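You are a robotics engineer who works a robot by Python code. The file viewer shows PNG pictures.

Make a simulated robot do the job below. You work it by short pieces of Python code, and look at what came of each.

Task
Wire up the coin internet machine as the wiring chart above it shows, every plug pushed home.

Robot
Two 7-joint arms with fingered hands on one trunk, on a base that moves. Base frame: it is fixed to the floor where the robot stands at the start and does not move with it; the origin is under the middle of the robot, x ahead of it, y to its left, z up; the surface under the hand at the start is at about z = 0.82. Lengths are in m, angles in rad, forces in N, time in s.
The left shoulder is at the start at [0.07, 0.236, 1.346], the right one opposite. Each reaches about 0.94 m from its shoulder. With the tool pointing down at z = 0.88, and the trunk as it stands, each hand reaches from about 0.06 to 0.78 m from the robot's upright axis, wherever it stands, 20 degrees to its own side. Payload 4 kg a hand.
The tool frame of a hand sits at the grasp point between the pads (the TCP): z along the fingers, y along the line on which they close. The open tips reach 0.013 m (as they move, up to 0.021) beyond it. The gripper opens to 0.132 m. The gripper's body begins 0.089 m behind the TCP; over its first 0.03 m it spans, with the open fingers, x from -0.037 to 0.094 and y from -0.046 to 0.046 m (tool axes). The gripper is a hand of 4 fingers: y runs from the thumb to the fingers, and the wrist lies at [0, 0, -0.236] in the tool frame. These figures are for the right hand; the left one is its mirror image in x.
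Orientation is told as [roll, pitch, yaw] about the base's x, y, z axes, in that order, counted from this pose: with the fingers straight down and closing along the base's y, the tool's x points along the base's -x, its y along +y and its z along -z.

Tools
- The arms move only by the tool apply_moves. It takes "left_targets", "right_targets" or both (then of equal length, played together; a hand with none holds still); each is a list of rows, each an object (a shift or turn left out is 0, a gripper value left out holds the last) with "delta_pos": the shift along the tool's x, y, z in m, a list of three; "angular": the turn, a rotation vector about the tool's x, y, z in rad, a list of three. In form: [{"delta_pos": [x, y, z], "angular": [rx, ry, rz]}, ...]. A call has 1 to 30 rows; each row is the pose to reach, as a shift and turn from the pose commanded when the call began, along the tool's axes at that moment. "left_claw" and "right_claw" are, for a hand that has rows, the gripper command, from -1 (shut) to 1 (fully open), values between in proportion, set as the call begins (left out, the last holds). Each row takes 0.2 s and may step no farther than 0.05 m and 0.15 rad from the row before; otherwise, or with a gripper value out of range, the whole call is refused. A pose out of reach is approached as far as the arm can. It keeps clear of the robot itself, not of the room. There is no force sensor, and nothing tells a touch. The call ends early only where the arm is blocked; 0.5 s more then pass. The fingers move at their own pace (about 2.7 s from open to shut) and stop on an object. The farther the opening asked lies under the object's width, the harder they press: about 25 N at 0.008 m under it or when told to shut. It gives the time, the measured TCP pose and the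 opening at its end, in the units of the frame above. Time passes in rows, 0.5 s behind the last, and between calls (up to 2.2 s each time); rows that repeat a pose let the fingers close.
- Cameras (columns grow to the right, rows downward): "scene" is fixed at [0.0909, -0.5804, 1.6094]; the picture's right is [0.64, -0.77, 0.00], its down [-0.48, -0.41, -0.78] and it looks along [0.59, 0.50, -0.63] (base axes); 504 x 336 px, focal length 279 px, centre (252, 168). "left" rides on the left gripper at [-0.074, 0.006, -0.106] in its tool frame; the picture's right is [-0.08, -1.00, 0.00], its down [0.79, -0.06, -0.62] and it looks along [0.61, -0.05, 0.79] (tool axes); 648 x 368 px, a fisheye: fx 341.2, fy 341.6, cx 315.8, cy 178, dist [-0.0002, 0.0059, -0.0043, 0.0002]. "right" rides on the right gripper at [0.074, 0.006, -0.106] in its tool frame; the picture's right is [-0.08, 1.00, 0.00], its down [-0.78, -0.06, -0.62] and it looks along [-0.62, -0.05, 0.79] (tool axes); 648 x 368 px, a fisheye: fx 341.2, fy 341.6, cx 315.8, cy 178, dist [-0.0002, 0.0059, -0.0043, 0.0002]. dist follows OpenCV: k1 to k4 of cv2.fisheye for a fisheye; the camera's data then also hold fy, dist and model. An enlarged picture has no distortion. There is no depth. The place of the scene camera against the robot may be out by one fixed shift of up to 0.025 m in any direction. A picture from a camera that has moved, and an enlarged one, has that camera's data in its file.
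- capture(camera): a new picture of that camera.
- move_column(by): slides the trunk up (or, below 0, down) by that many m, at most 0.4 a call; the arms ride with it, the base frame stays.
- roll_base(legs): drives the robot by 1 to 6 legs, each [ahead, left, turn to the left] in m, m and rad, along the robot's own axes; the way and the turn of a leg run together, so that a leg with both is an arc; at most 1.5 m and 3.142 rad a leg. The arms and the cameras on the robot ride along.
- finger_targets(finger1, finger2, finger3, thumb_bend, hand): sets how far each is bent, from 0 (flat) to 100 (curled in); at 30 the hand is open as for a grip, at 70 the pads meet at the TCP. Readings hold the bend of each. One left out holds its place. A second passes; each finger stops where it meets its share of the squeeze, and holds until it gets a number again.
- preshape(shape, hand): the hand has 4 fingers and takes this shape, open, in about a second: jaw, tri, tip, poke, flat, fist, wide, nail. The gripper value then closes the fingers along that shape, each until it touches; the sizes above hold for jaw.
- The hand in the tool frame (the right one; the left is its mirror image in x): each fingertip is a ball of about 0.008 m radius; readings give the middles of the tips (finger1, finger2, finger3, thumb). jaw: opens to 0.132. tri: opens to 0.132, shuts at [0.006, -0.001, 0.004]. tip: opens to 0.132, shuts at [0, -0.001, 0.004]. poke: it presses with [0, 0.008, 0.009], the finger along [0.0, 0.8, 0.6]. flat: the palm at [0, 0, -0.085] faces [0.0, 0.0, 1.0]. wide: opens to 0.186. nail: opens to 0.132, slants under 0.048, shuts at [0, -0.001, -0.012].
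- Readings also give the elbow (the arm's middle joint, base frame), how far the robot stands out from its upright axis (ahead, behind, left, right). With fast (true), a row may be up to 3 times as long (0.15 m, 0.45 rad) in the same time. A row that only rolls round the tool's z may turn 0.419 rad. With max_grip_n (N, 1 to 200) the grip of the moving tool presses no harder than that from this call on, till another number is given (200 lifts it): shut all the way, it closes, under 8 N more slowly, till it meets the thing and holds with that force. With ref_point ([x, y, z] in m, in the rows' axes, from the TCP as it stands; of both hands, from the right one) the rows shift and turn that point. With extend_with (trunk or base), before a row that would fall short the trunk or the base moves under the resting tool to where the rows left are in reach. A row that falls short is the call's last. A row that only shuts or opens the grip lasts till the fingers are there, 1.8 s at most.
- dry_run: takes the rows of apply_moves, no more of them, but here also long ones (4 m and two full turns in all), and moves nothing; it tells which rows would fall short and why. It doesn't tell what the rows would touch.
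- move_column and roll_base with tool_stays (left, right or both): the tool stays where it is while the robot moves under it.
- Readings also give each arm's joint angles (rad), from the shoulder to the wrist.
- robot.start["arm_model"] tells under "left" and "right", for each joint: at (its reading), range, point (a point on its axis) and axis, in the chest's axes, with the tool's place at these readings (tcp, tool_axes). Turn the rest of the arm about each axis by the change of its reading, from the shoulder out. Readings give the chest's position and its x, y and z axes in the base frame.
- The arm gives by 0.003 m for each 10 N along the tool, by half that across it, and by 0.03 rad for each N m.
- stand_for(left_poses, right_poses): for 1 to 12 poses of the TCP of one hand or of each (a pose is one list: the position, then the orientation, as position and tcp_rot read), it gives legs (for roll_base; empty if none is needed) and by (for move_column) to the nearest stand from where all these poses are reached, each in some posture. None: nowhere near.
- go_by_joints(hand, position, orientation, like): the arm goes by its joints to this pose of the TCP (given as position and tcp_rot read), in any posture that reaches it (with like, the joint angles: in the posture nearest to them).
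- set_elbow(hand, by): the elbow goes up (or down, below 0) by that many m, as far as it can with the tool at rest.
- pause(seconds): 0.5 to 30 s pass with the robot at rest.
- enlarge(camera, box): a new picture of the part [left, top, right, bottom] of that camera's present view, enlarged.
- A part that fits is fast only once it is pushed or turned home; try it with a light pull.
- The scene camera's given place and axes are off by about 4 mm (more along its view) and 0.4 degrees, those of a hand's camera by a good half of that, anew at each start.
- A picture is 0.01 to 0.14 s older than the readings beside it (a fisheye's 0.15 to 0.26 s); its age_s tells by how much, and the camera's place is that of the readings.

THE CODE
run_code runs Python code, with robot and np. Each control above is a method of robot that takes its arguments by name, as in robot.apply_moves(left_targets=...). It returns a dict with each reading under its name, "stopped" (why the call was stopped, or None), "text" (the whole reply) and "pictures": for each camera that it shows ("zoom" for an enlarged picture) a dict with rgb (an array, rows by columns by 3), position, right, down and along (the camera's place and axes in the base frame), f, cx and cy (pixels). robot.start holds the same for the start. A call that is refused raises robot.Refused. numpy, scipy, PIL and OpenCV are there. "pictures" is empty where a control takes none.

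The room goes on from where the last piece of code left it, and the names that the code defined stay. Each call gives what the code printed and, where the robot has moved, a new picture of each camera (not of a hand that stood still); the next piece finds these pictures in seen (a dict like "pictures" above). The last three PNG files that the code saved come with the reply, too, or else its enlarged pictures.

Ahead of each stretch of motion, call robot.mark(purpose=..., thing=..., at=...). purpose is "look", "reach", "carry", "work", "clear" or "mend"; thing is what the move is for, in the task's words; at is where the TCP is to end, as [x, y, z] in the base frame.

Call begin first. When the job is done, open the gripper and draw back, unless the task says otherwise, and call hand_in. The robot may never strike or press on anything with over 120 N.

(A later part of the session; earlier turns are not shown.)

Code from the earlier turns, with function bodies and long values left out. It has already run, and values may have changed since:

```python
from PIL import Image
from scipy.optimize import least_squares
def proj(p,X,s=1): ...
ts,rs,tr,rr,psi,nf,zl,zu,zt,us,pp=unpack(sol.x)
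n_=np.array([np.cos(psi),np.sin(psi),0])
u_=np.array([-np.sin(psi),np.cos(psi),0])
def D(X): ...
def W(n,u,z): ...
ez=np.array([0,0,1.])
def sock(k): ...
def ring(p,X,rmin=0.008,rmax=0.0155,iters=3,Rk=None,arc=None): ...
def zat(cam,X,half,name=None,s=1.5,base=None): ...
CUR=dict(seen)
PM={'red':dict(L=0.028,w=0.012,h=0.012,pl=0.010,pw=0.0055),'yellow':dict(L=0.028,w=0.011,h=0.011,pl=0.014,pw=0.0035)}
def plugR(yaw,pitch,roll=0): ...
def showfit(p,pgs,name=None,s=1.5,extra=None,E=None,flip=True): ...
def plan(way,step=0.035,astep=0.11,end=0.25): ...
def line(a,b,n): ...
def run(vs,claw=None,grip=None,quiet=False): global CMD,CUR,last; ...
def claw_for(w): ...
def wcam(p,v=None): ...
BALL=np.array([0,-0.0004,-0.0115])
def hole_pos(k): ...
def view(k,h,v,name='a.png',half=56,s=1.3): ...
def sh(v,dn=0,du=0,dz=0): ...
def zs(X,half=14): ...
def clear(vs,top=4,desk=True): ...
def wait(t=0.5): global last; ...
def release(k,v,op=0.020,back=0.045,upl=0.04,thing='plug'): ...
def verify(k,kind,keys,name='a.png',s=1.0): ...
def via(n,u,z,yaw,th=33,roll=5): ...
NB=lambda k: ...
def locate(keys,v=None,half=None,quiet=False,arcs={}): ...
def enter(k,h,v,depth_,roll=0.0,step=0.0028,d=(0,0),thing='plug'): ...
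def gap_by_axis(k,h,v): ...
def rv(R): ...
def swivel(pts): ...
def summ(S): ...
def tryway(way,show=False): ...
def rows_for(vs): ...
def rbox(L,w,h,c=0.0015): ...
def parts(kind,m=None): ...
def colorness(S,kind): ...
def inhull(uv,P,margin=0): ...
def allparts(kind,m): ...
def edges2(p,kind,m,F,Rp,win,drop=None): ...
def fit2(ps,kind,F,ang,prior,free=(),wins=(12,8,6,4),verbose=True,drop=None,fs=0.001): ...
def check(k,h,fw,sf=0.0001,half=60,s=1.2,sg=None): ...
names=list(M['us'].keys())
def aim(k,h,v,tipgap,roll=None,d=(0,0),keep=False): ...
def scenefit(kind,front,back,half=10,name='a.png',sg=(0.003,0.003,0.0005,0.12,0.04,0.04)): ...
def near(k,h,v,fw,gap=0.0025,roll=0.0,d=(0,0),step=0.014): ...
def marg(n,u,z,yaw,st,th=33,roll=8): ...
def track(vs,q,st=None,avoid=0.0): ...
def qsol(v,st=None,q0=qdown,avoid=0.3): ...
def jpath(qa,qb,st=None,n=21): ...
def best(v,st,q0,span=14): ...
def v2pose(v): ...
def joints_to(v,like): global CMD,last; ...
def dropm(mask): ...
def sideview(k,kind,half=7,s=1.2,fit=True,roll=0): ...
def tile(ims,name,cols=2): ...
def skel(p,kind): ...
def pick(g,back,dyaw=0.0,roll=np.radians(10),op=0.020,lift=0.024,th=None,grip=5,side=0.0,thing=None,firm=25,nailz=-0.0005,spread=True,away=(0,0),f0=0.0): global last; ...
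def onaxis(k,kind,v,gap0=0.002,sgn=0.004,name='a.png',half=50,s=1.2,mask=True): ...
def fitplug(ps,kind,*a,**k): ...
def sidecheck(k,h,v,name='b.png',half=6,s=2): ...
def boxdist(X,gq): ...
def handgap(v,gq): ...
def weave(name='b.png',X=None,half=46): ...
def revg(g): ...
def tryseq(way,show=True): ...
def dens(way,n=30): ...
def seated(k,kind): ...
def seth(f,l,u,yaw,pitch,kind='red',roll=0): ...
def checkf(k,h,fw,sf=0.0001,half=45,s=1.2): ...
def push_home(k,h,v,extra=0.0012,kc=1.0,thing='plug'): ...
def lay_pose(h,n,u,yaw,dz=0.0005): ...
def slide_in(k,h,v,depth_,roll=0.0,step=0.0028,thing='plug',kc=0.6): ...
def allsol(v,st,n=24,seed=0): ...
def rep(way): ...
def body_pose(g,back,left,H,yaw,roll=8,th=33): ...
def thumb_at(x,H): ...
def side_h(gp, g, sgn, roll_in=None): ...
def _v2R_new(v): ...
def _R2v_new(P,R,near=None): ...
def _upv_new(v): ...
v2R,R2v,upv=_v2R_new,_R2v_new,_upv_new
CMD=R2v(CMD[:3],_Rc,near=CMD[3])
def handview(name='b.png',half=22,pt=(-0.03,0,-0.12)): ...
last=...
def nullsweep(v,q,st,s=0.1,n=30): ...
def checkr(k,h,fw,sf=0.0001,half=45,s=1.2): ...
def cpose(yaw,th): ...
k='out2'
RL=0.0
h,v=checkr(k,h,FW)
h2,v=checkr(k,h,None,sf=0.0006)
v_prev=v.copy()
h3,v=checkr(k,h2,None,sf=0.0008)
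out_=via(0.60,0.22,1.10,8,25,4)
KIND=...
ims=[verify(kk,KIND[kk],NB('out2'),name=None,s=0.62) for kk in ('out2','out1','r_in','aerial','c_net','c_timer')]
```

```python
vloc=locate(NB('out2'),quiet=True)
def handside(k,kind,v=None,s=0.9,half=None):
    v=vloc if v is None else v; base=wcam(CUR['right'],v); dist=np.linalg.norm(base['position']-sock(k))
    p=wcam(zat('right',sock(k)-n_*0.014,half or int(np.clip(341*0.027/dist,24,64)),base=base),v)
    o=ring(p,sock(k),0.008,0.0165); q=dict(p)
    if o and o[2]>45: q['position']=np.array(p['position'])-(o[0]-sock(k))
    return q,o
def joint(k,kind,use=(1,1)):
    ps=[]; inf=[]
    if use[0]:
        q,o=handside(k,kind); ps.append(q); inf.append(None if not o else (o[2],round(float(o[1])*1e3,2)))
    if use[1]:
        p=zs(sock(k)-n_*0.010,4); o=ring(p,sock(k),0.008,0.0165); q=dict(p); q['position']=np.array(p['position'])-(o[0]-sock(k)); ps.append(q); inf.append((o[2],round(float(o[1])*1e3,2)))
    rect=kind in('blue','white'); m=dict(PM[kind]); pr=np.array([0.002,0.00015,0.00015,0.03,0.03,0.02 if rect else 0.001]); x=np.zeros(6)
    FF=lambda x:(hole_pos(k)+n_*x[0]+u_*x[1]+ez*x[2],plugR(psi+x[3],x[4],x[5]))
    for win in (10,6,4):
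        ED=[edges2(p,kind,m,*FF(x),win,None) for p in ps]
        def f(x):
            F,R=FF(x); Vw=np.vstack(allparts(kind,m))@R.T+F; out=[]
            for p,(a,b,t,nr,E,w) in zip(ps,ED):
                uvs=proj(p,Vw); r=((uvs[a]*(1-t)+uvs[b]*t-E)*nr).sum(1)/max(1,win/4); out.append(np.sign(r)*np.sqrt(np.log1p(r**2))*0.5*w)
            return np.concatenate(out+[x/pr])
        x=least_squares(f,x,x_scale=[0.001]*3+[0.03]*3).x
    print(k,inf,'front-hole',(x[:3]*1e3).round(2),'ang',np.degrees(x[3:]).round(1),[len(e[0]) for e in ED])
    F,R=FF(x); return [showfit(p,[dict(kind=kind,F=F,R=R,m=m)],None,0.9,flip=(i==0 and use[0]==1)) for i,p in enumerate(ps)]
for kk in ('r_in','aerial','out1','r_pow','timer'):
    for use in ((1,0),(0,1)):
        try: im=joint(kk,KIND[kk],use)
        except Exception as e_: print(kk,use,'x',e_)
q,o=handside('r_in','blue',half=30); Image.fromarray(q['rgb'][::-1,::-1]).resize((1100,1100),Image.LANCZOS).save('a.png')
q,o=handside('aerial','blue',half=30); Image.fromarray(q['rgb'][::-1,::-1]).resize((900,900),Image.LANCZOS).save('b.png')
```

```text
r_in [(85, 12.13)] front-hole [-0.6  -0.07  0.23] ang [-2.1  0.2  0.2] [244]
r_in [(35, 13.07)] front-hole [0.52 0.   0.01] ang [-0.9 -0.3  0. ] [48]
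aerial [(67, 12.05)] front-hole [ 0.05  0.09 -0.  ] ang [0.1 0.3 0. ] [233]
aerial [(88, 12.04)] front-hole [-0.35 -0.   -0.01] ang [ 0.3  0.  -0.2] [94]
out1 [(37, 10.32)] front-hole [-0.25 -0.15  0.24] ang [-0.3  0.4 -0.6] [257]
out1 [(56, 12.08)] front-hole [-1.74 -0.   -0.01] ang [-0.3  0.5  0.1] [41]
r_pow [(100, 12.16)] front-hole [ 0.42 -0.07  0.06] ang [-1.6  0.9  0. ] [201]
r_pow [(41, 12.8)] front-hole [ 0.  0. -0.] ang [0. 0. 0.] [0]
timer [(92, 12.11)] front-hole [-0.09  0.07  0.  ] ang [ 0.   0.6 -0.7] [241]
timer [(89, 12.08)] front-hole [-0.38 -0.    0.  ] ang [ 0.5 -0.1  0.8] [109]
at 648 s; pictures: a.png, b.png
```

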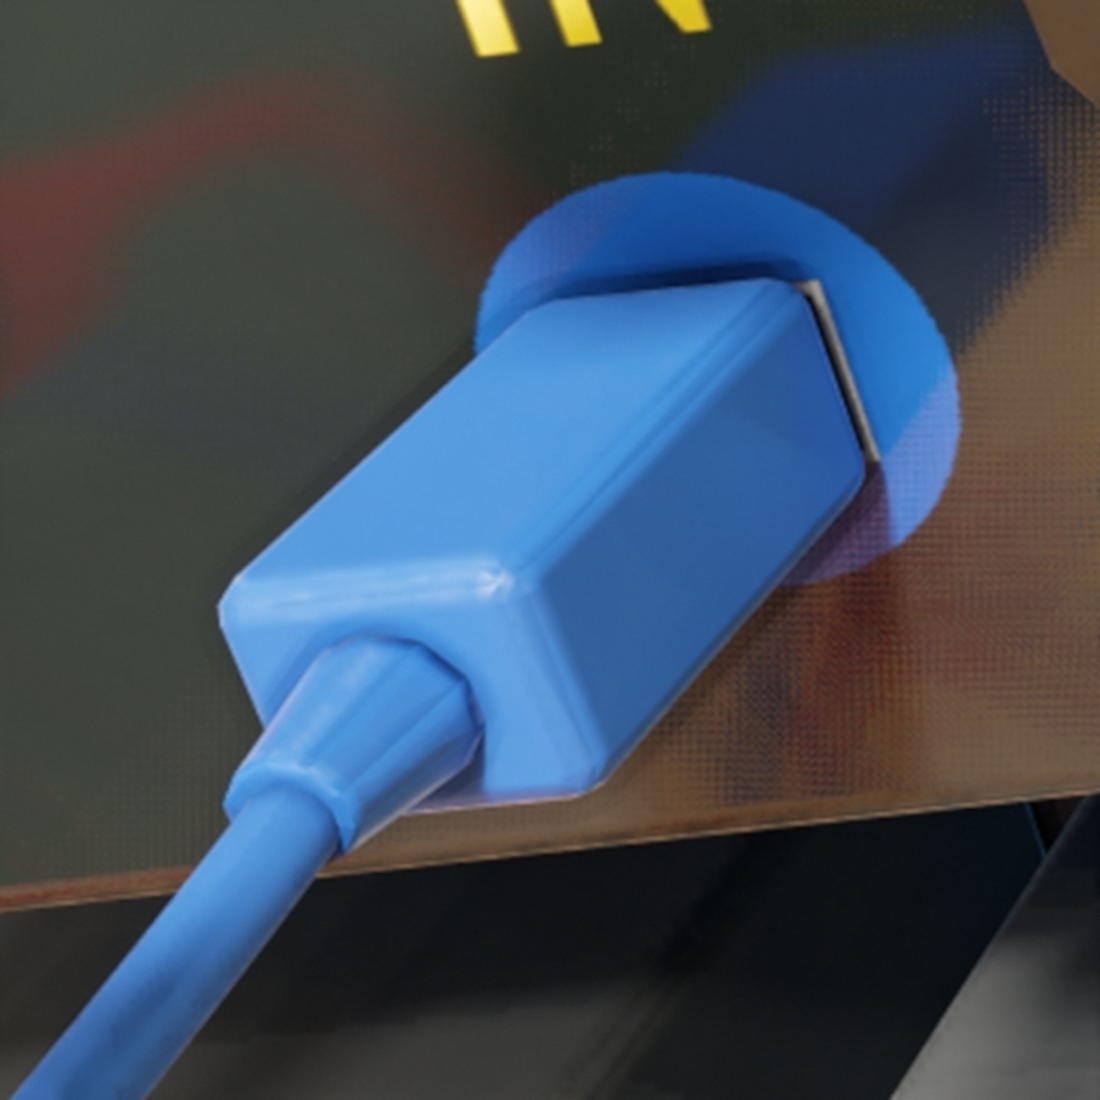

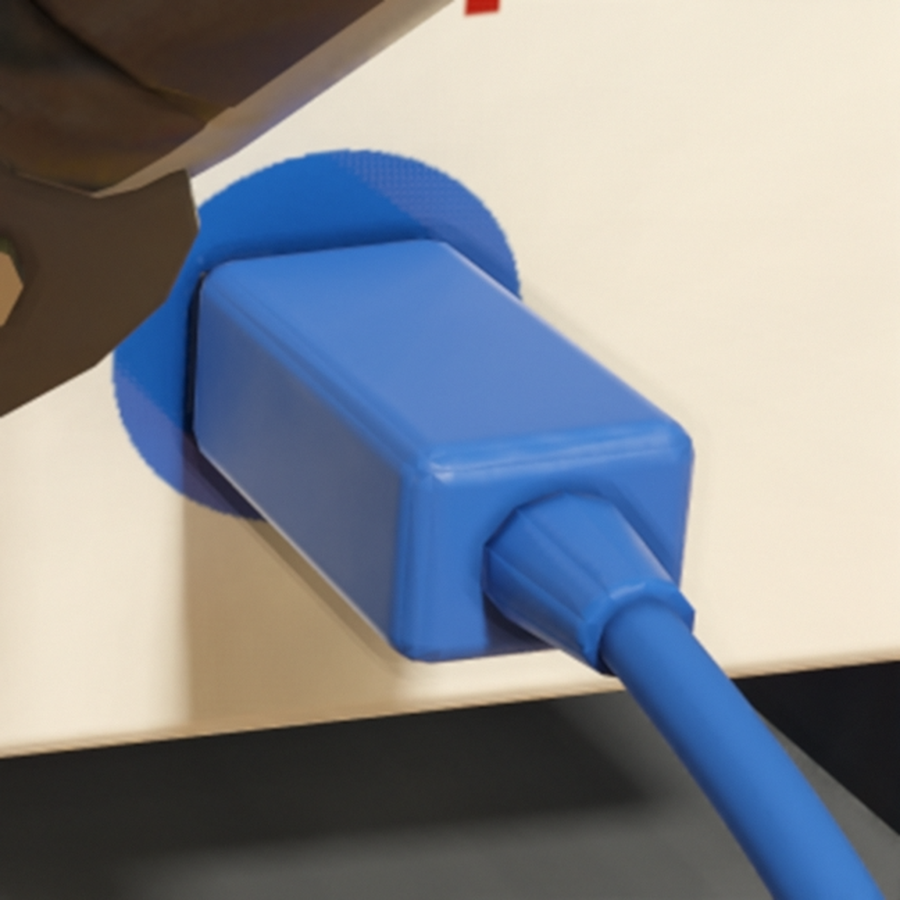

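```python
ims=[]
for k in ['aerial','out2','out1','r_in','m_net','c_net']:
    a,b=sideview(k,KIND[k],half=4,s=0.9); ims+= [a]
tile(ims,'a.png',3)
weave('b.png',X=sock('out1')-n_*0.03,half=46)
Image.fromarray(robot.capture(camera='right')['pictures']['right']['rgb']).resize((1296,736)).save('c.png')
print(D(CMD[:3]),np.degrees(CMD[3:]-[psi,0,0]))
for k in names: print(k,D(sock(k)).round(4))
```

```text
aerial ring (88, np.float64(12.04), array([ 0. , -0.2, -0.1])) front - hole [-0.37 -0.1   0.02] [ 0.   0.  -0.1] 94
out2 ring (75, np.float64(12.1), array([ 0. , -0.4,  0. ])) front - hole [0.38 0.15 0.01] [0.2 0.6 0.1] 85
out1 ring (54, np.float64(12.24), array([ 0. , -0.5, -0.2])) front - hole [-1.91 -0.72  0.  ] [-0.2  0.   0. ] 42
r_in ring (35, np.float64(11.86), array([-0. , -0.8, -3.6])) front - hole [-0.23 -0.06  0.03] [-0.6  0.1  0. ] 47
m_net ring (27, np.float64(11.1), array([0. , 1.8, 2.5])) front - hole [ 0.2   0.06 -0.02] [-0.2 -0.3 -0.1] 80
c_net ring (58, np.float64(12.09), array([-0. , -0.5,  0. ])) front - hole [ 0.07  0.   -0.02] [ 0.4 -0.  -0. ] 82
[0.8011 0.2469 1.0458] [ 3.7777 30.7232  4.7573]
coin [0.8683 0.0023 0.8728]
c_coin [0.8683 0.1275 0.8728]
c_sound [0.8683 0.1827 0.8728]
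c_timer [0.8683 0.2379 0.8728]
c_net [0.8683 0.2931 0.8728]
c_pow [0.8683 0.3482 0.8728]
p5 [0.8683 0.4383 0.8728]
p9 [0.8683 0.4933 0.8728]
p12 [0.8683 0.5484 0.8728]
spk [ 0.8683 -0.0629  1.0081]
timer [0.8683 0.0454 1.0081]
aerial [0.8683 0.1556 1.0081]
out2 [0.8683 0.2503 1.0081]
out1 [0.8683 0.3056 1.0081]
r_in [0.8683 0.3606 1.0081]
r_pow [0.8683 0.4157 1.0081]
m_net [0.8683 0.4959 1.0081]
m_pow [0.8683 0.5509 1.0081]
at 648 s; pictures: a.png, b.png, c.png
```

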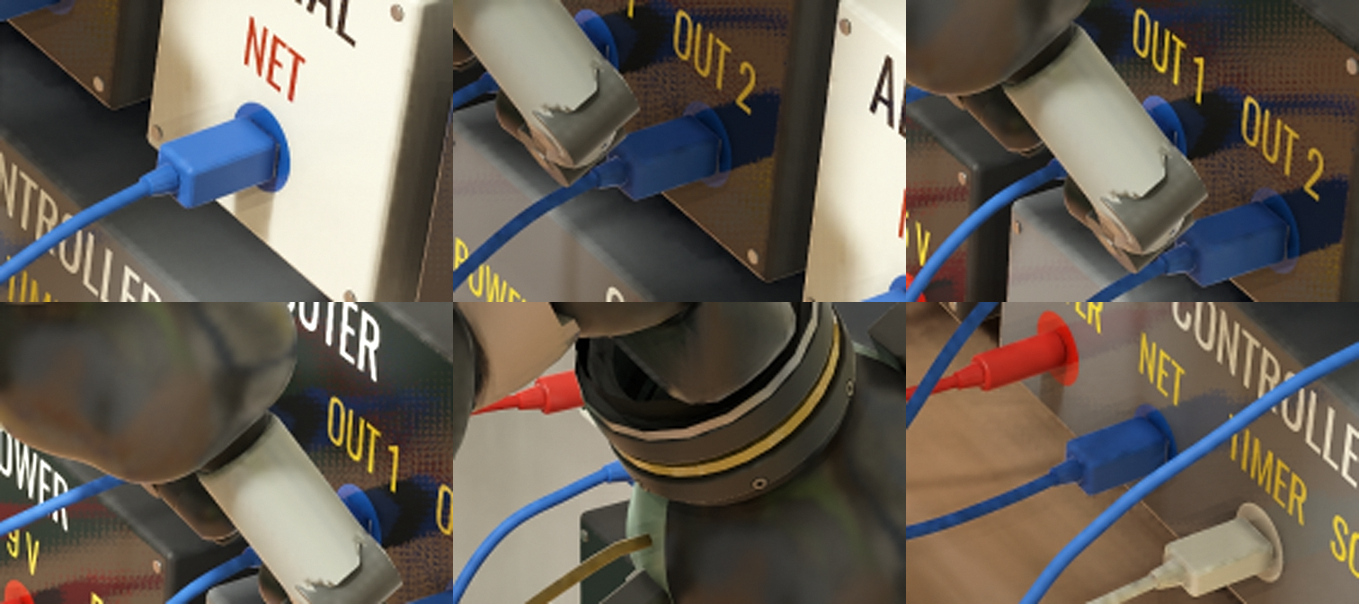

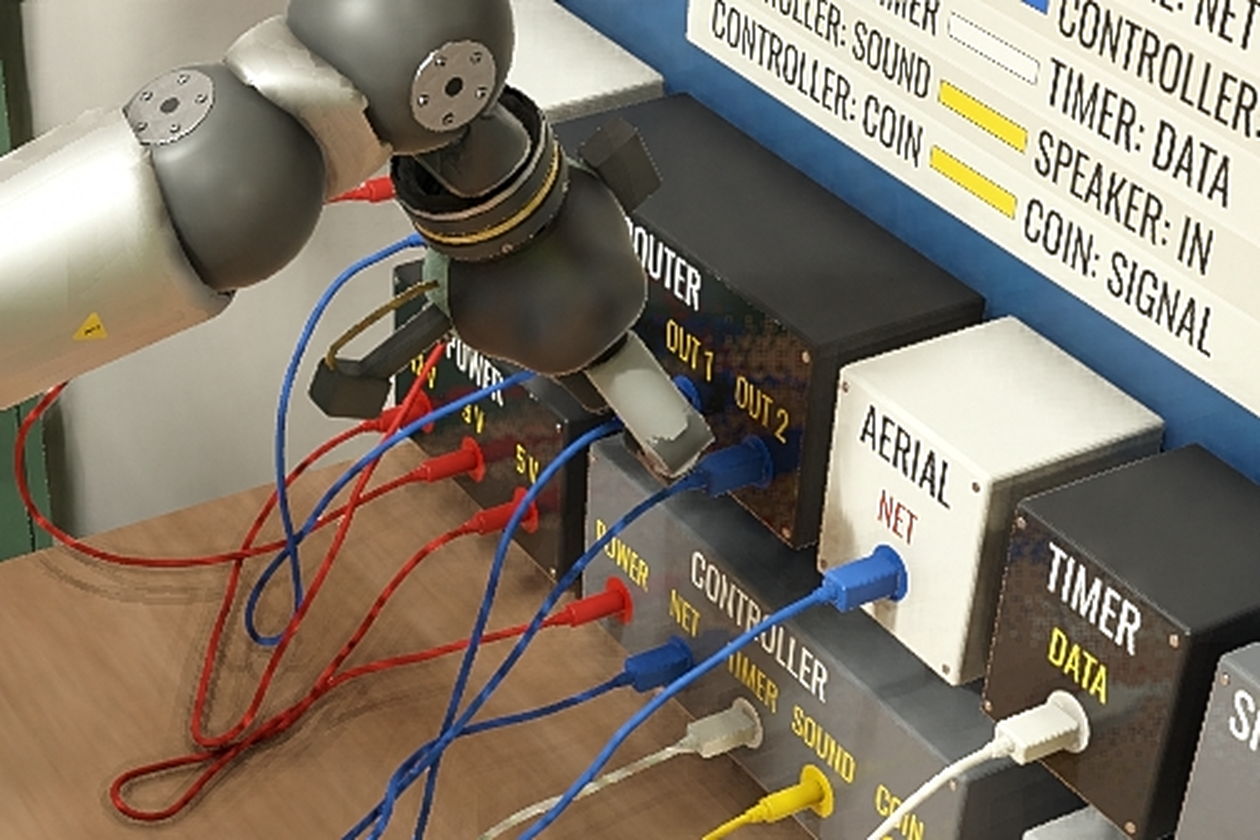

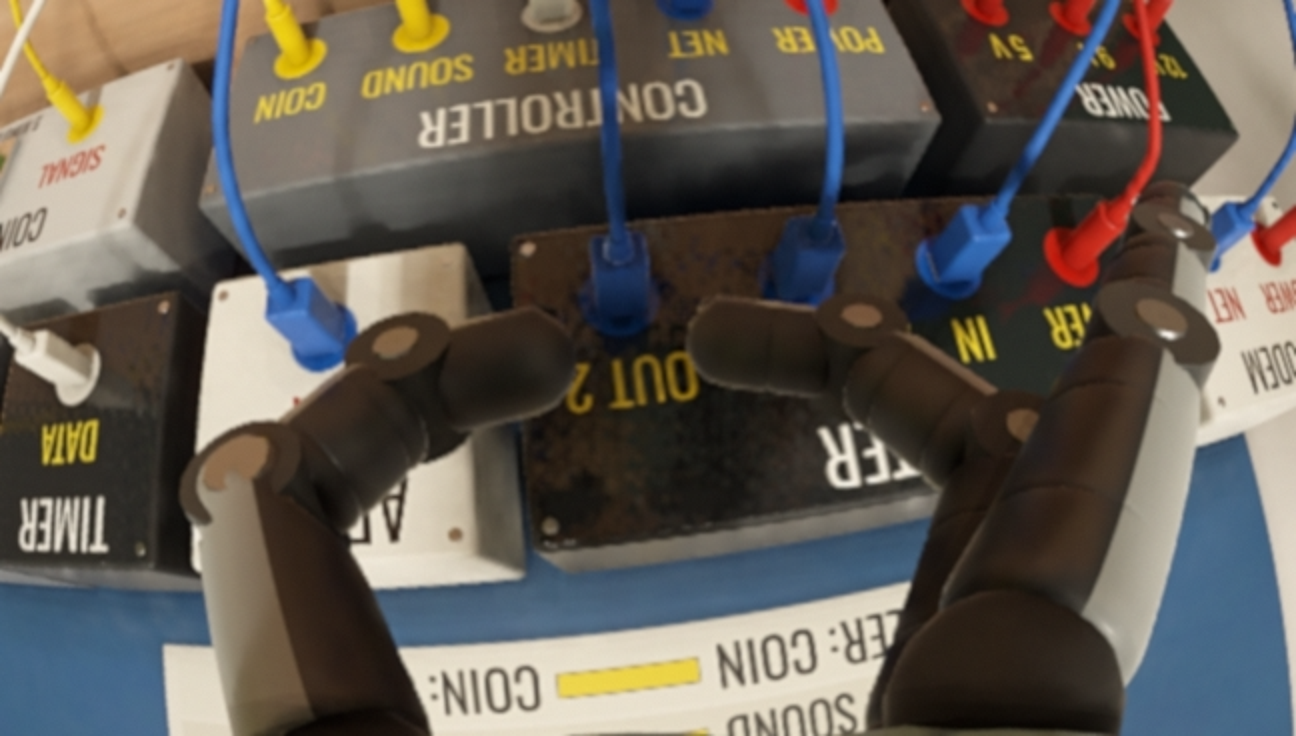

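```python
print(PM['blue'])
ims=[]
for k,box in (('r_in',[448,92,516,160]),('aerial',[122,128,190,196])):
    p=robot.enlarge(camera='right',box=box)['pictures']['zoom']
    ims.append(Image.fromarray(p['rgb']).resize((660,int(660*p['rgb'].shape[0]/p['rgb'].shape[1])),Image.LANCZOS))
tile(ims,'a.png',2)
```

```text
{'L': 0.028, 'w': 0.015, 'h': 0.013, 'pl': 0.0113, 'pw': 0.0116, 'ph': 0.0078, 'rl': 0.008, 'r0': 0.0038, 'r1': 0.0028, 'c': 0.002}
at 648 s; pictures: a.png
```

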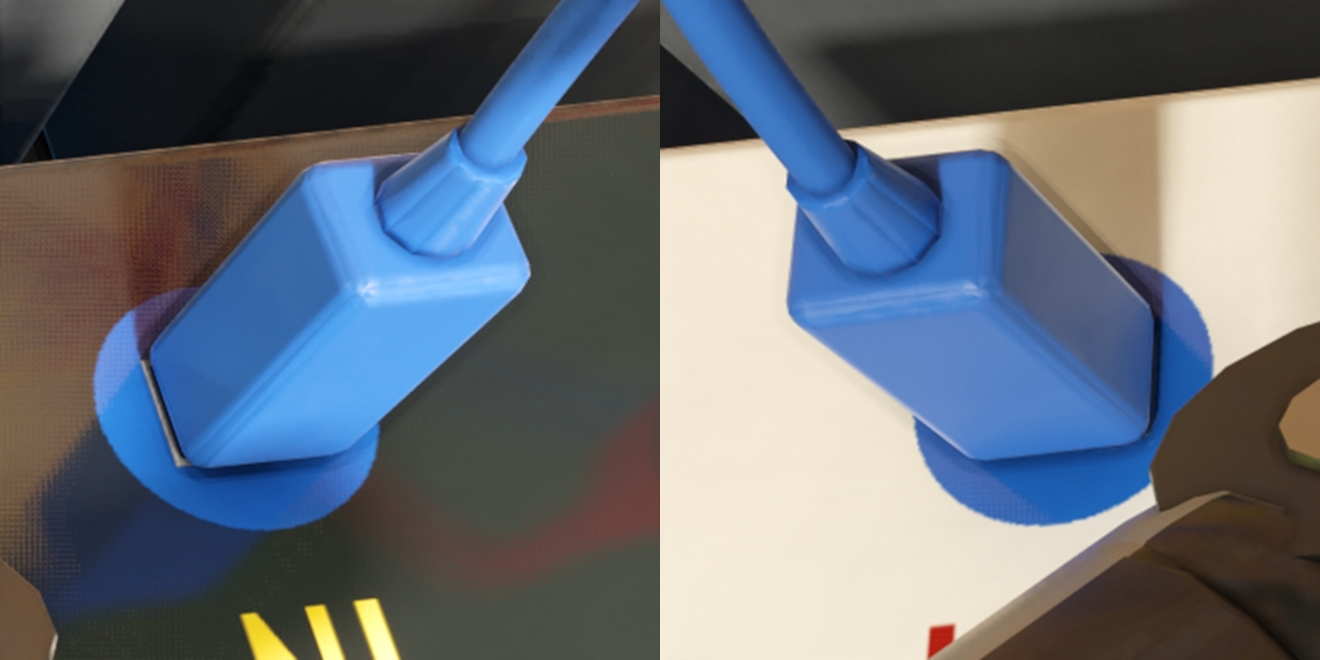

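```python
k='r_in'
def ballpose(k,back,yaw=0,th=31,roll=2,du=0,dz=0):
    v=via(0,0,0,yaw,th,roll); v[:3]=sock(k)-n_*back+u_*du+ez*dz-v2R(v)@BALL; return v
vs_=ballpose(k,0.043,du=0.0012,dz=0.0)
hov=sh(vs_,-0.016,-0.006,0.034)
mid=sh(CMD,0.002,0.06,0.002)
print(D(vs_[:3]),D(hov[:3]))
way=[mid,hov,sh(vs_,-0.004,0,0.010),vs_]
print(rep(way+[sh(vs_,0.014)]))
P_=plan(way,step=0.025); print(len(P_)); clear(P_+[sh(vs_,0.012)])
for j in ('out1','r_pow','r_in','m_net'):
    g=seated(j,'blue'); print(j,[min(handgap(v,g)[a] for v in P_) for a in('ttip','tdip','f2tip','f2dip','f1tip')],handgap(sh(vs_,0.009),g))
```

```text
[0.8312 0.3625 0.9982] [0.8152 0.3565 1.0322]
OK
9
 clear mm [('f3tip', 'MODEM', 3.0), ('f3dip', 'ROUTER', 9.2), ('f3tip', 'ROUTER', 10.3), ('f3dip', 'MODEM', 14.6)]
out1 [np.float64(10.4), np.float64(10.4), np.float64(54.4), np.float64(62.5), np.float64(83.3)] {'ttip': np.float64(3.0), 'tdip': np.float64(3.0), 'f2tip': np.float64(59.2), 'f2dip': np.float64(75.6), 'f1tip': np.float64(128.2)}
r_pow [np.float64(59.2), np.float64(75.2), np.float64(10.2), np.float64(10.2), np.float64(39.1)] {'ttip': np.float64(57.8), 'tdip': np.float64(73.6), 'f2tip': np.float64(2.6), 'f2dip': np.float64(2.6), 'f1tip': np.float64(31.5)}
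r_in [np.float64(10.0), np.float64(23.9), np.float64(10.8), np.float64(25.4), np.float64(72.8)] {'ttip': np.float64(3.9), 'tdip': np.float64(19.8), 'f2tip': np.float64(5.2), 'f2dip': np.float64(21.6), 'f1tip': np.float64(76.0)}
m_net [np.float64(138.4), np.float64(154.3), np.float64(80.3), np.float64(71.2), np.float64(35.1)] {'ttip': np.float64(137.8), 'tdip': np.float64(153.4), 'f2tip': np.float64(78.8), 'f2dip': np.float64(68.1), 'f1tip': np.float64(28.3)}
at 648 s; pictures: scene
```

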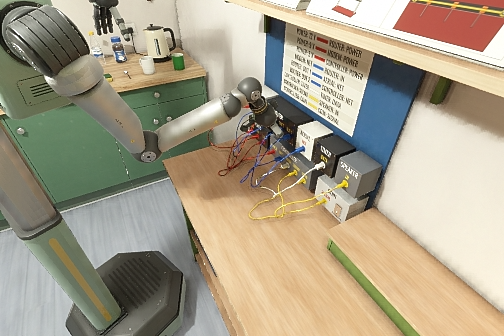

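```python
vs_=ballpose(k,0.042,yaw=2,th=30,roll=3,du=0.0010,dz=-0.0005)
hov=sh(vs_,-0.016,-0.006,0.034); mid=sh(CMD,0.002,0.06,0.002)
robot.mark(purpose='reach',thing='plug in ROUTER IN',at=vs_[:3].tolist())
run(plan([mid,hov,sh(vs_,-0.004,0,0.010),vs_],step=0.022),claw=claw_for(0.015),grip=25)
wait()
v=locate(NB(k))
print(last['right_fingertips'])
R_=v2R(v)
for i in (1,3): print((D(v[:3]+R_@np.array(last['right_fingertips'][i])-sock(k))*1e3).round(1))
view(k,dict(kind='blue',Ft=R_.T@(hole_pos(k)-v[:3]),Rt=R_.T@plugR(psi,0,0),m=PM['blue']),v,half=70,s=1.4)
Image.fromarray(zs(sock(k)-n_*0.03,9)['rgb']).resize((1008,672),Image.LANCZOS).save('b.png')
```

```text
t 650.4 stopped None TCP [0.8324 0.3638 0.9962] err mm [ 0.4  1.1 -1.5] rot err [-0.001  0.001  0.   ] grip 0.0144 q [ 0.35  0.12  0.05  1.52  0.   -1.35 -1.29]
t 650.9 stopped None TCP [0.8326 0.3633 0.9972] err mm [ 0.6  0.6 -0.5] rot err [-0.002 -0.     0.003] grip 0.0144 q [ 0.35  0.12  0.05  1.52  0.   -1.35 -1.29]
 rings [('c_sound', 66, 11.96), ('c_timer', 88, 12.0), ('c_net', 86, 11.99), ('c_pow', 99, 11.99), ('p5', 79, 12.0), ('p9', 81, 11.99), ('p12', 100, 12.0), ('r_in', 89, 12.02), ('r_pow', 43, 11.92), ('m_net', 42, 11.84), ('m_pow', 46, 12.01)] cost 1.78 true - CMD [-0.68  2.16 -0.77]
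[[0.0225, 0.1029, -0.0119], [-0.0008, 0.0148, -0.0114], [-0.023, 0.1024, -0.0128], [0.0003, -0.0158, -0.0119]]
[-42.4  18.3  -0.2]
[-42.6 -12.2  -1.9]
Traceback (most recent call last):
  File "code51", line 35, in view
    return showfit(p,[g],name,s,extra=[sock(k)+0.01215*c,hole_pos(k)+0.003*c])
  File "code22", line 97, in showfit
    for L in sum([outline(p,g) for g in pgs],[])+(extra or []):
                  ~~~~~~~^^^^^
  File "code47", line 8, in outline
    for V in parts(pg['kind'],m)+[relief(m),cyl(-m['L']-m['rl'],-m['L']-m['rl'],m['r1'])]:
             ~~~~~^^^^^^^^^^^^^^
  File "code100", line 8, in parts
    return [rbox(m['L'],m['w'],m['h'],m.get('c',0.0015)),box(0,m['pl'],m['pw'],m['ph'])]
                                                         ~~~^^^^^^^^^^^^^^^^^^^^^^^^^^^
TypeError: 'list' object is not callable
at 651 s; pictures: scene, right, 2284_zoom.png, 2285_zoom.png, 2286_zoom.png
```

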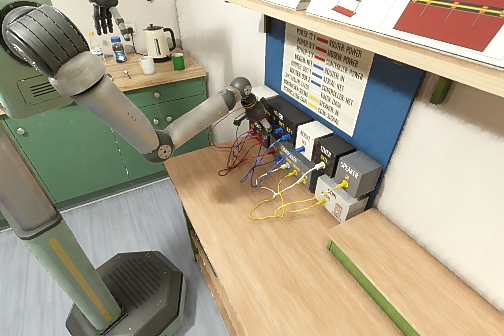

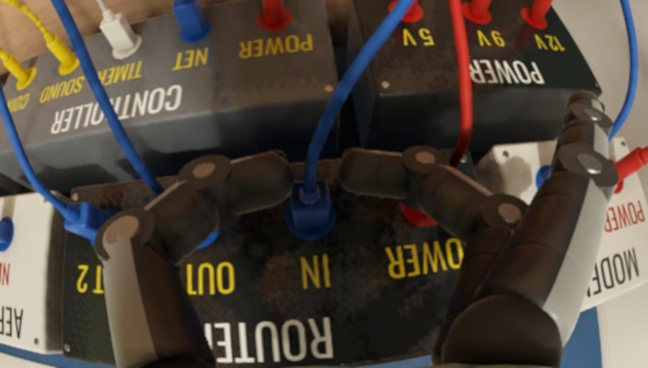

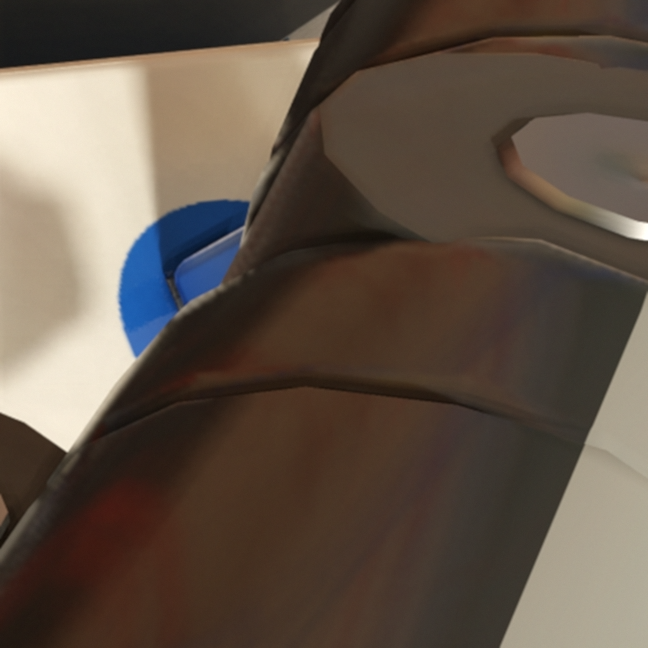

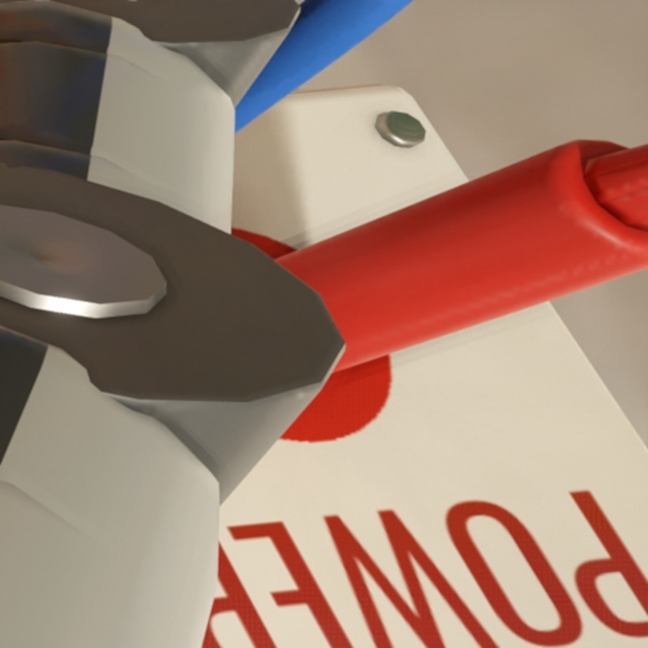

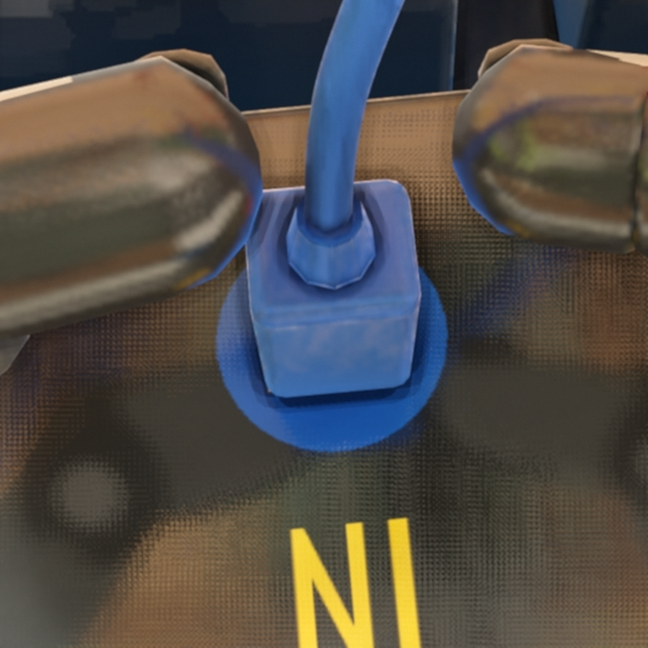

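```python
def box(x0,x1,w,h): return np.array([[x,y,z] for x in (x0,x1) for y in (-w/2,w/2) for z in (-h/2,h/2)])
vloc=v
ims0=joint(k,'blue',(1,0))
a_=sh(CMD,0.003,-0.0022,0.0008); b_=sh(a_,0.002,-0.0004); e_=sh(b_,0.0075)
robot.mark(purpose='work',thing='plug in ROUTER IN',at=e_[:3].tolist())
run([a_,b_]+line(b_,e_,4),claw=claw_for(0.005),grip=25,quiet=True); wait()
v=locate(NB(k)); vloc=v; R_=v2R(v)
for i in (1,3): print((D(v[:3]+R_@np.array(last['right_fingertips'][i])-sock(k))*1e3).round(1))
ims1=joint(k,'blue',(1,0))
tile(ims0+ims1,'a.png',2)
```

```text
r_in [(89, 12.1)] front-hole [-0.17  0.27  0.13] ang [-0.2  0.5 -0.1] [211]
t 653.1 stopped None TCP [0.8386 0.3606 0.9961] err mm [-6.   0.5 -2.4] rot err [0.001 0.003 0.002] grip 0.0047 q [ 0.37  0.12  0.06  1.48 -0.   -1.34 -1.29]
 rings [('c_sound', 70, 12.0), ('c_timer', 87, 12.06), ('c_net', 87, 12.04), ('c_pow', 98, 12.04), ('p9', 61, 12.06), ('p12', 100, 12.09), ('r_in', 80, 12.05), ('m_pow', 100, 12.06)] cost 1.46 true - CMD [-6.4   1.46 -1.81]
[-35.5   9.5  -1.8]
[-35.9 -10.7   1. ]
r_in [(78, 12.04)] front-hole [-0.51 -0.09  0.06] ang [-0.3  0.2 -0.6] [185]
at 653 s; pictures: scene, right, a.png
```

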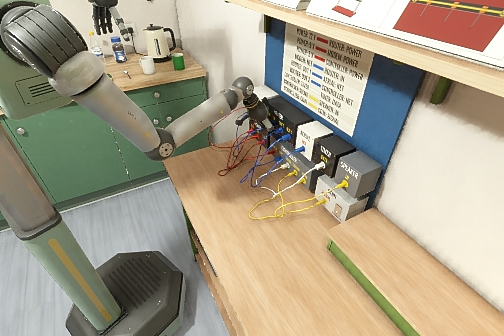

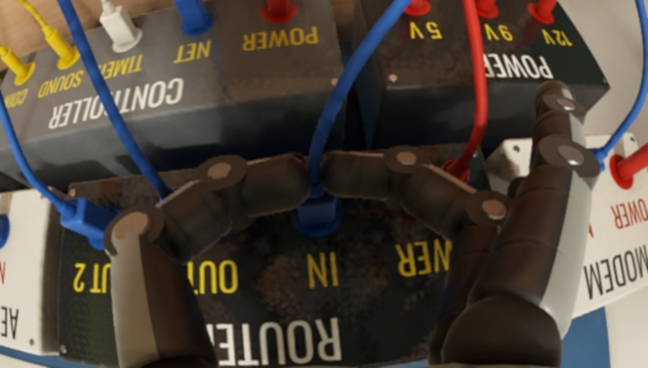

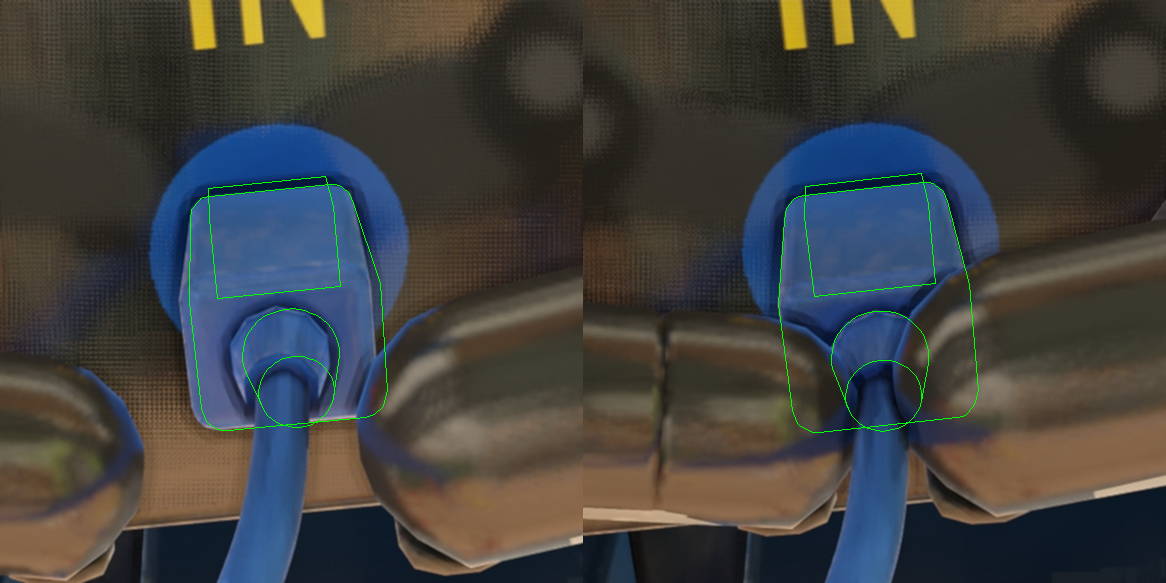

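```python
w_=CMD.copy(); w_[:3]=v[:3]; w_=sh(w_,-0.0025,-0.0012,0.0012)
r1=sh(w_,-0.008,0.0005,0.016); r2=sh(w_,-0.035,0,0.055)
S=robot.capture(camera='scene')['pictures']['scene']
for out_ in (via(0.58,0.30,1.12,8,22,3),via(0.55,0.28,1.12,10,20,3),via(0.60,0.22,1.10,8,25,4)):
    print(rep([w_,r1,r2,out_]),proj(S,out_[:3]).round(),proj(S,out_[:3]+v2R(out_)@np.array([0.078,0,-0.11])).round(),proj(S,out_[:3]+v2R(out_)@np.array([-0.05,0,-0.2])).round())
print(proj(S,sock('m_pow')-n_*0.03).round(),proj(S,sock('p12')-n_*0.03).round())
```

```text
OK [[212. 124.]] [[178. 114.]] [[199.  67.]]
 row 10 (row 10: joint 4, 5 at its end (1 is at the shoulder); short by 0.006 m and 0.0 rad; the last pose is in reach with the trunk moved by [[206. 128.]] [[172. 119.]] [[194.  70.]]
OK [[227. 138.]] [[193. 133.]] [[214.  84.]]
[[245. 107.]] [[246. 132.]]
at 653 s; pictures: scene
```

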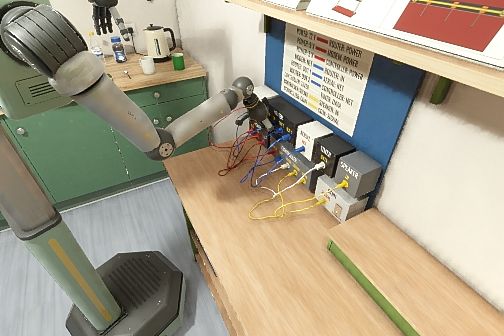

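```python
out_=via(0.59,0.30,1.12,8,22,3)
print(rep([w_,r1,r2,out_]))
robot.mark(purpose='clear',thing='plug in ROUTER IN',at=out_[:3].tolist())
run([w_],claw=claw_for(0.016),grip=25,quiet=True)
run(plan([r1,r2],step=0.02,end=0.9),quiet=True)
run(plan([out_]),claw=1.0)
wait(1.0)
weave('b.png',X=W(0.76,0.25,0.92),half=56)
```

```text
OK
t 657.6 stopped None TCP [0.5901 0.3004 1.1168] err mm [ 0.1  0.4 -3.2] rot err [-0.006 -0.006  0.   ] grip 0.1317 q [-0.03 -0.08  0.23  2.45 -0.05 -2.01 -1.52]
t 658.6 stopped None TCP [0.5902 0.3005 1.117 ] err mm [ 0.2  0.5 -3. ] rot err [-0.006 -0.006  0.   ] grip 0.1313 q [-0.03 -0.08  0.23  2.45 -0.05 -2.01 -1.52]
at 659 s; pictures: scene, right, b.png
```

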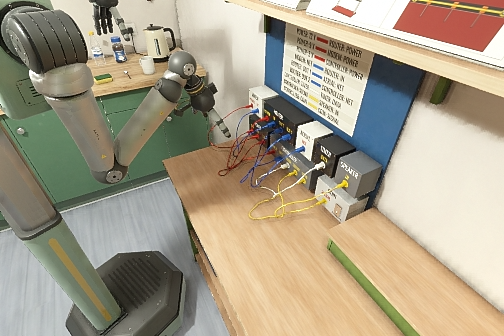

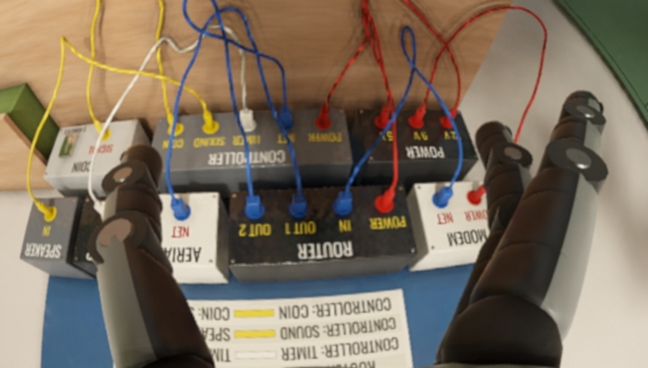

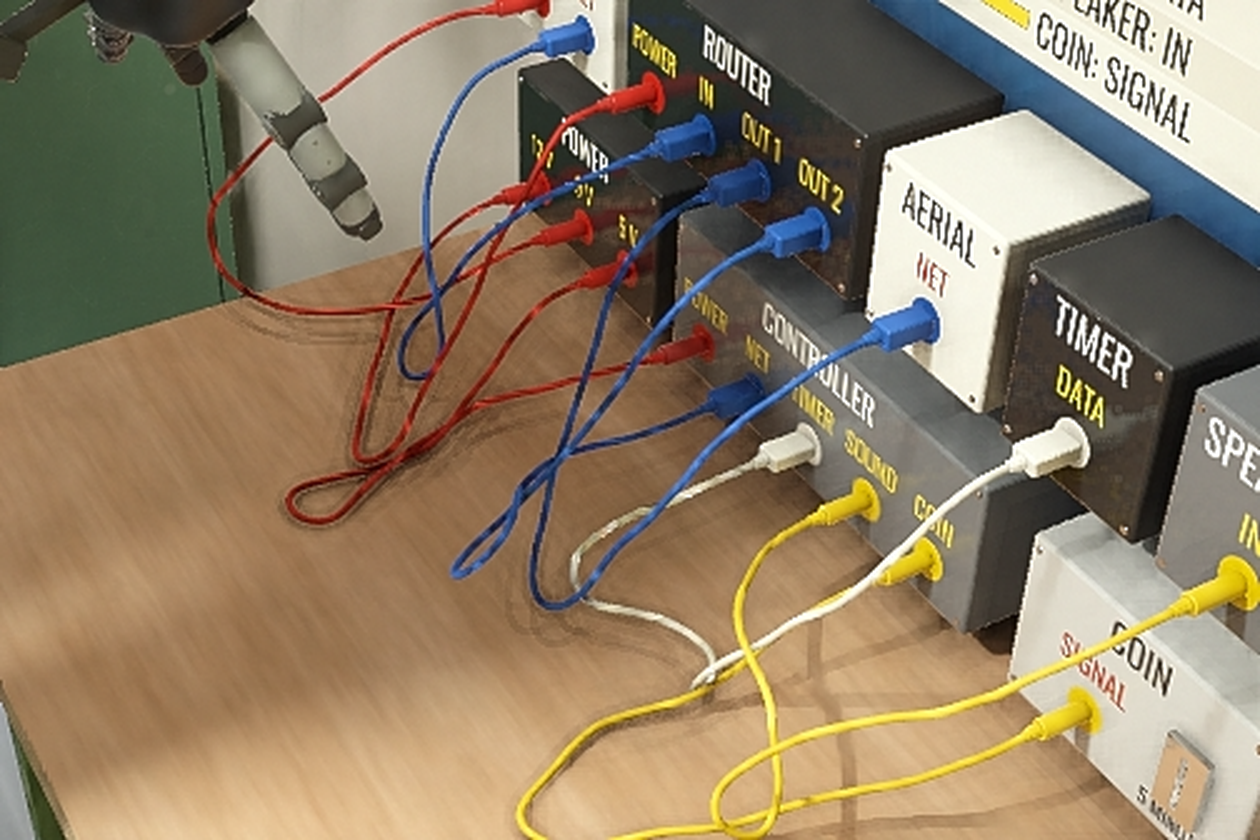

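```python
ims=[]
for k in names:
    a,b=sideview(k,KIND[k],half=3 if False else 4,s=0.66); ims.append(a)
tile(ims[:9],'a.png',3); tile(ims[9:],'b.png',3)
p=robot.enlarge(camera='scene',box=[262,18,392,148])['pictures']['zoom']
Image.fromarray(p['rgb']).resize((1000,int(1000*p['rgb'].shape[0]/p['rgb'].shape[1])),Image.LANCZOS).save('c.png')
```

```text
coin ring (100, np.float64(12.13), array([ 0. , -0.3, -0. ])) front - hole [-0.29 -0.14 -0.01] [-0.1 -0.5  0. ] 83
c_coin ring (83, np.float64(12.15), array([ 0. , -0.3, -0. ])) front - hole [ 0.44  0.11 -0.02] [-0. -0.  0.] 61
c_sound ring (102, np.float64(12.11), array([-0. , -0.3,  0. ])) front - hole [ 0.67  0.24 -0.01] [0.6 0.6 0. ] 71
c_timer ring (87, np.float64(12.11), array([-0. , -0.4, -0. ])) front - hole [-0.42 -0.09  0.04] [-0.   0.1  0.1] 89
c_net ring (53, np.float64(12.19), array([ 0. , -0.4, -0.1])) front - hole [ 0.24  0.08 -0.01] [0.3 0.2 0. ] 82
c_pow ring (97, np.float64(12.07), array([ 0. , -0.5, -0. ])) front - hole [0.17 0.08 0.01] [-0.2 -0.5  0. ] 68
p5 ring (82, np.float64(12.15), array([ 0. , -0.5,  0. ])) front - hole [ 0.54  0.18 -0.02] [0.2 0.  0. ] 63
p9 ring (91, np.float64(12.12), array([ 0. , -0.5, -0. ])) front - hole [ 0.21  0.08 -0.  ] [-0.2 -0.2 -0. ] 63
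p12 ring (43, np.float64(10.45), array([ 0. , -1.3,  1.5])) front - hole [-0.26 -0.16 -0.05] [ 0.7  0.6 -0. ] 61
spk ring (103, np.float64(12.09), array([-0. , -0.2, -0. ])) front - hole [-0.24 -0.12 -0.01] [ 0.3 -0.2  0. ] 89
timer ring (89, np.float64(12.09), array([-0. , -0.2,  0. ])) front - hole [-0.39 -0.12  0.02] [ 0.2 -0.   0.2] 108
aerial ring (89, np.float64(12.04), array([ 0. , -0.2, -0.1])) front - hole [-0.23 -0.06  0.01] [ 0.1 -0.5 -0.1] 95
out2 ring (83, np.float64(12.12), array([-0. , -0.4, -0.1])) front - hole [-0.28 -0.01  0.07] [-0.3 -0.2  0.1] 85
out1 ring (85, np.float64(12.13), array([ 0. , -0.5, -0. ])) front - hole [0.3  0.13 0.01] [-0.2 -0.3 -0. ] 85
r_in ring (86, np.float64(12.14), array([ 0. , -0.4, -0. ])) front - hole [-0.17 -0.04  0.03] [0.1 0.2 0.1] 83
r_pow ring (97, np.float64(12.13), array([-0. , -0.5, -0.1])) front - hole [ 0.28  0.09 -0.02] [ 0.1  0.1 -0. ] 71
m_net ring (85, np.float64(12.09), array([ 0. , -0.4, -0.1])) front - hole [0.24 0.1  0.01] [ 0.1  0.  -0.2] 76
m_pow ring (96, np.float64(12.07), array([ 0. , -0.4, -0.1])) front - hole [0.28 0.13 0.02] [-0.3 -0.4 -0. ] 65
at 659 s; pictures: a.png, b.png, c.png
```

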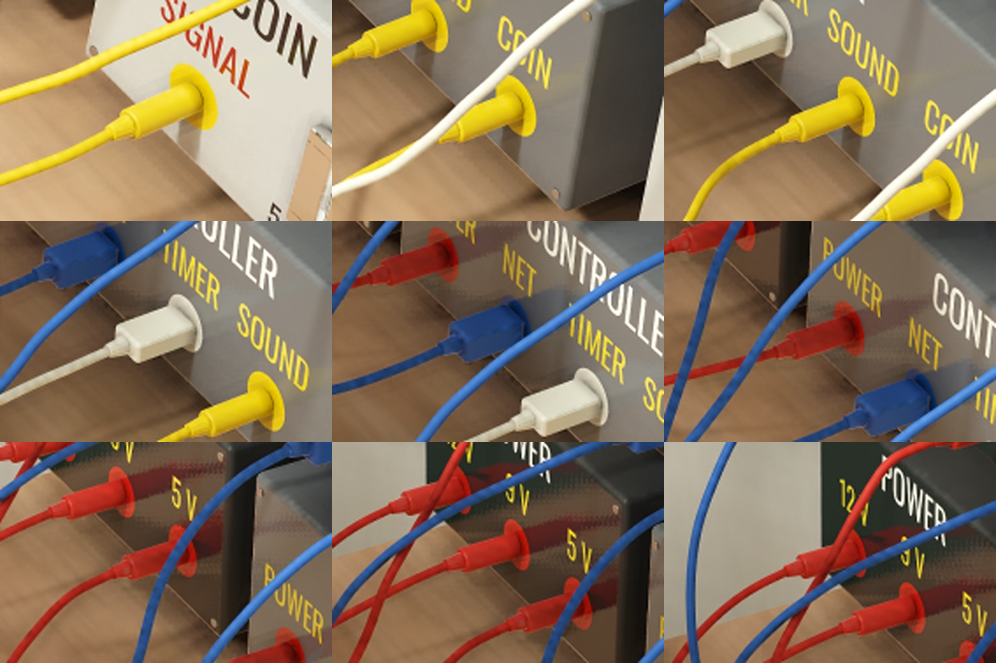

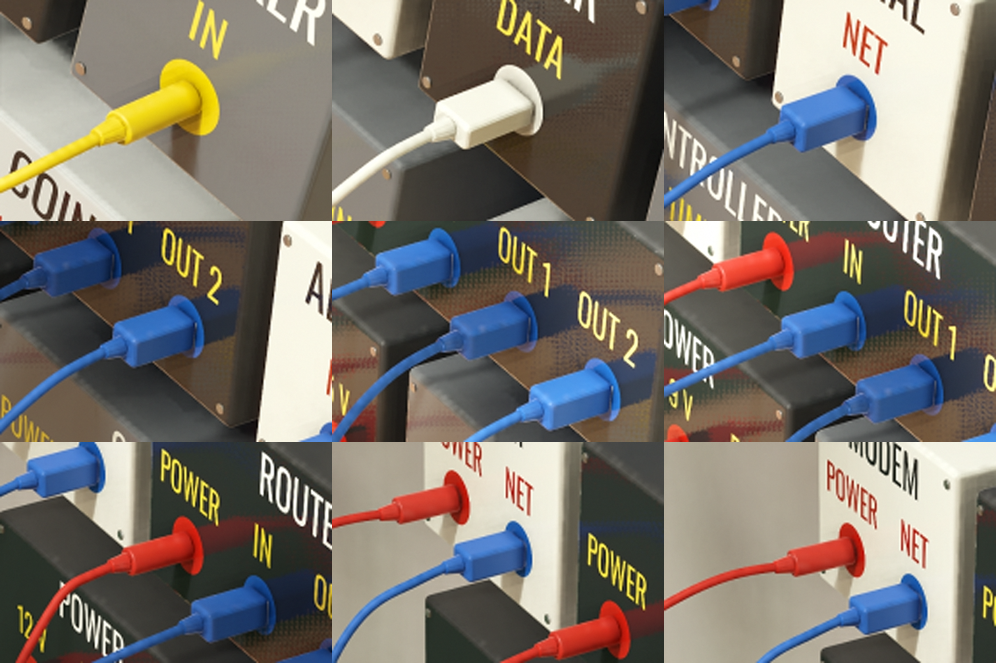

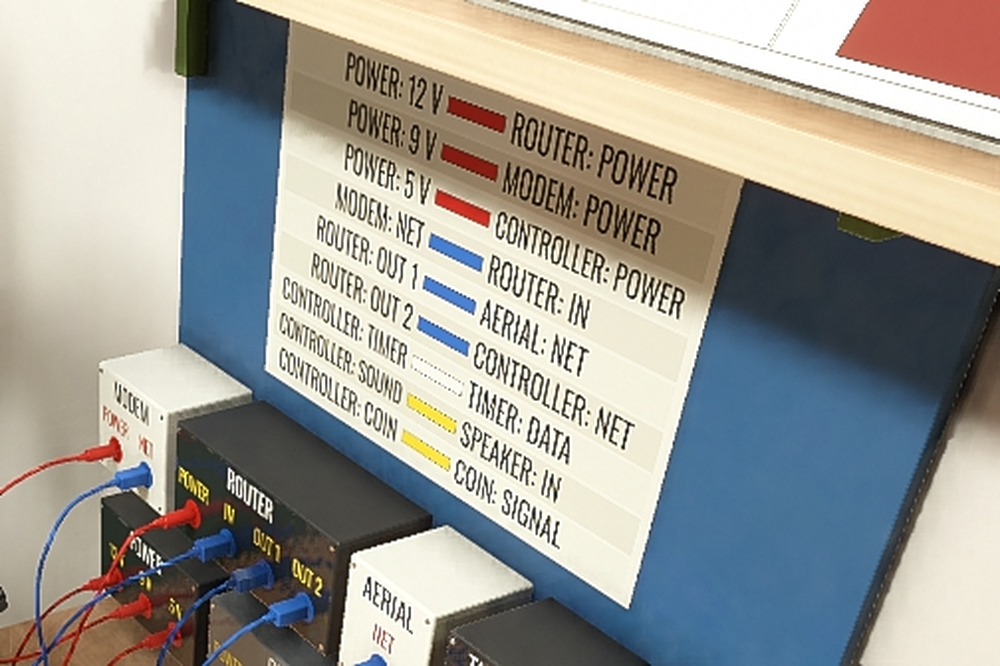

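```python
p=robot.enlarge(camera='scene',box=[204,96,364,226])['pictures']['zoom']
Image.fromarray(p['rgb']).resize((1300,int(1300*p['rgb'].shape[0]/p['rgb'].shape[1])),Image.LANCZOS).save('a.png')
p=robot.enlarge(camera='right',box=[320,0,560,230])['pictures']['zoom']
Image.fromarray(p['rgb'][::-1,::-1]).resize((1000,int(1000*p['rgb'].shape[0]/p['rgb'].shape[1])),Image.LANCZOS).save('b.png')
p=robot.enlarge(camera='scene',box=[232,132,292,186])['pictures']['zoom']
Image.fromarray(p['rgb']).resize((1000,int(1000*p['rgb'].shape[0]/p['rgb'].shape[1])),Image.LANCZOS).save('c.png')
```

```text
at 659 s; pictures: a.png, b.png, c.png
```

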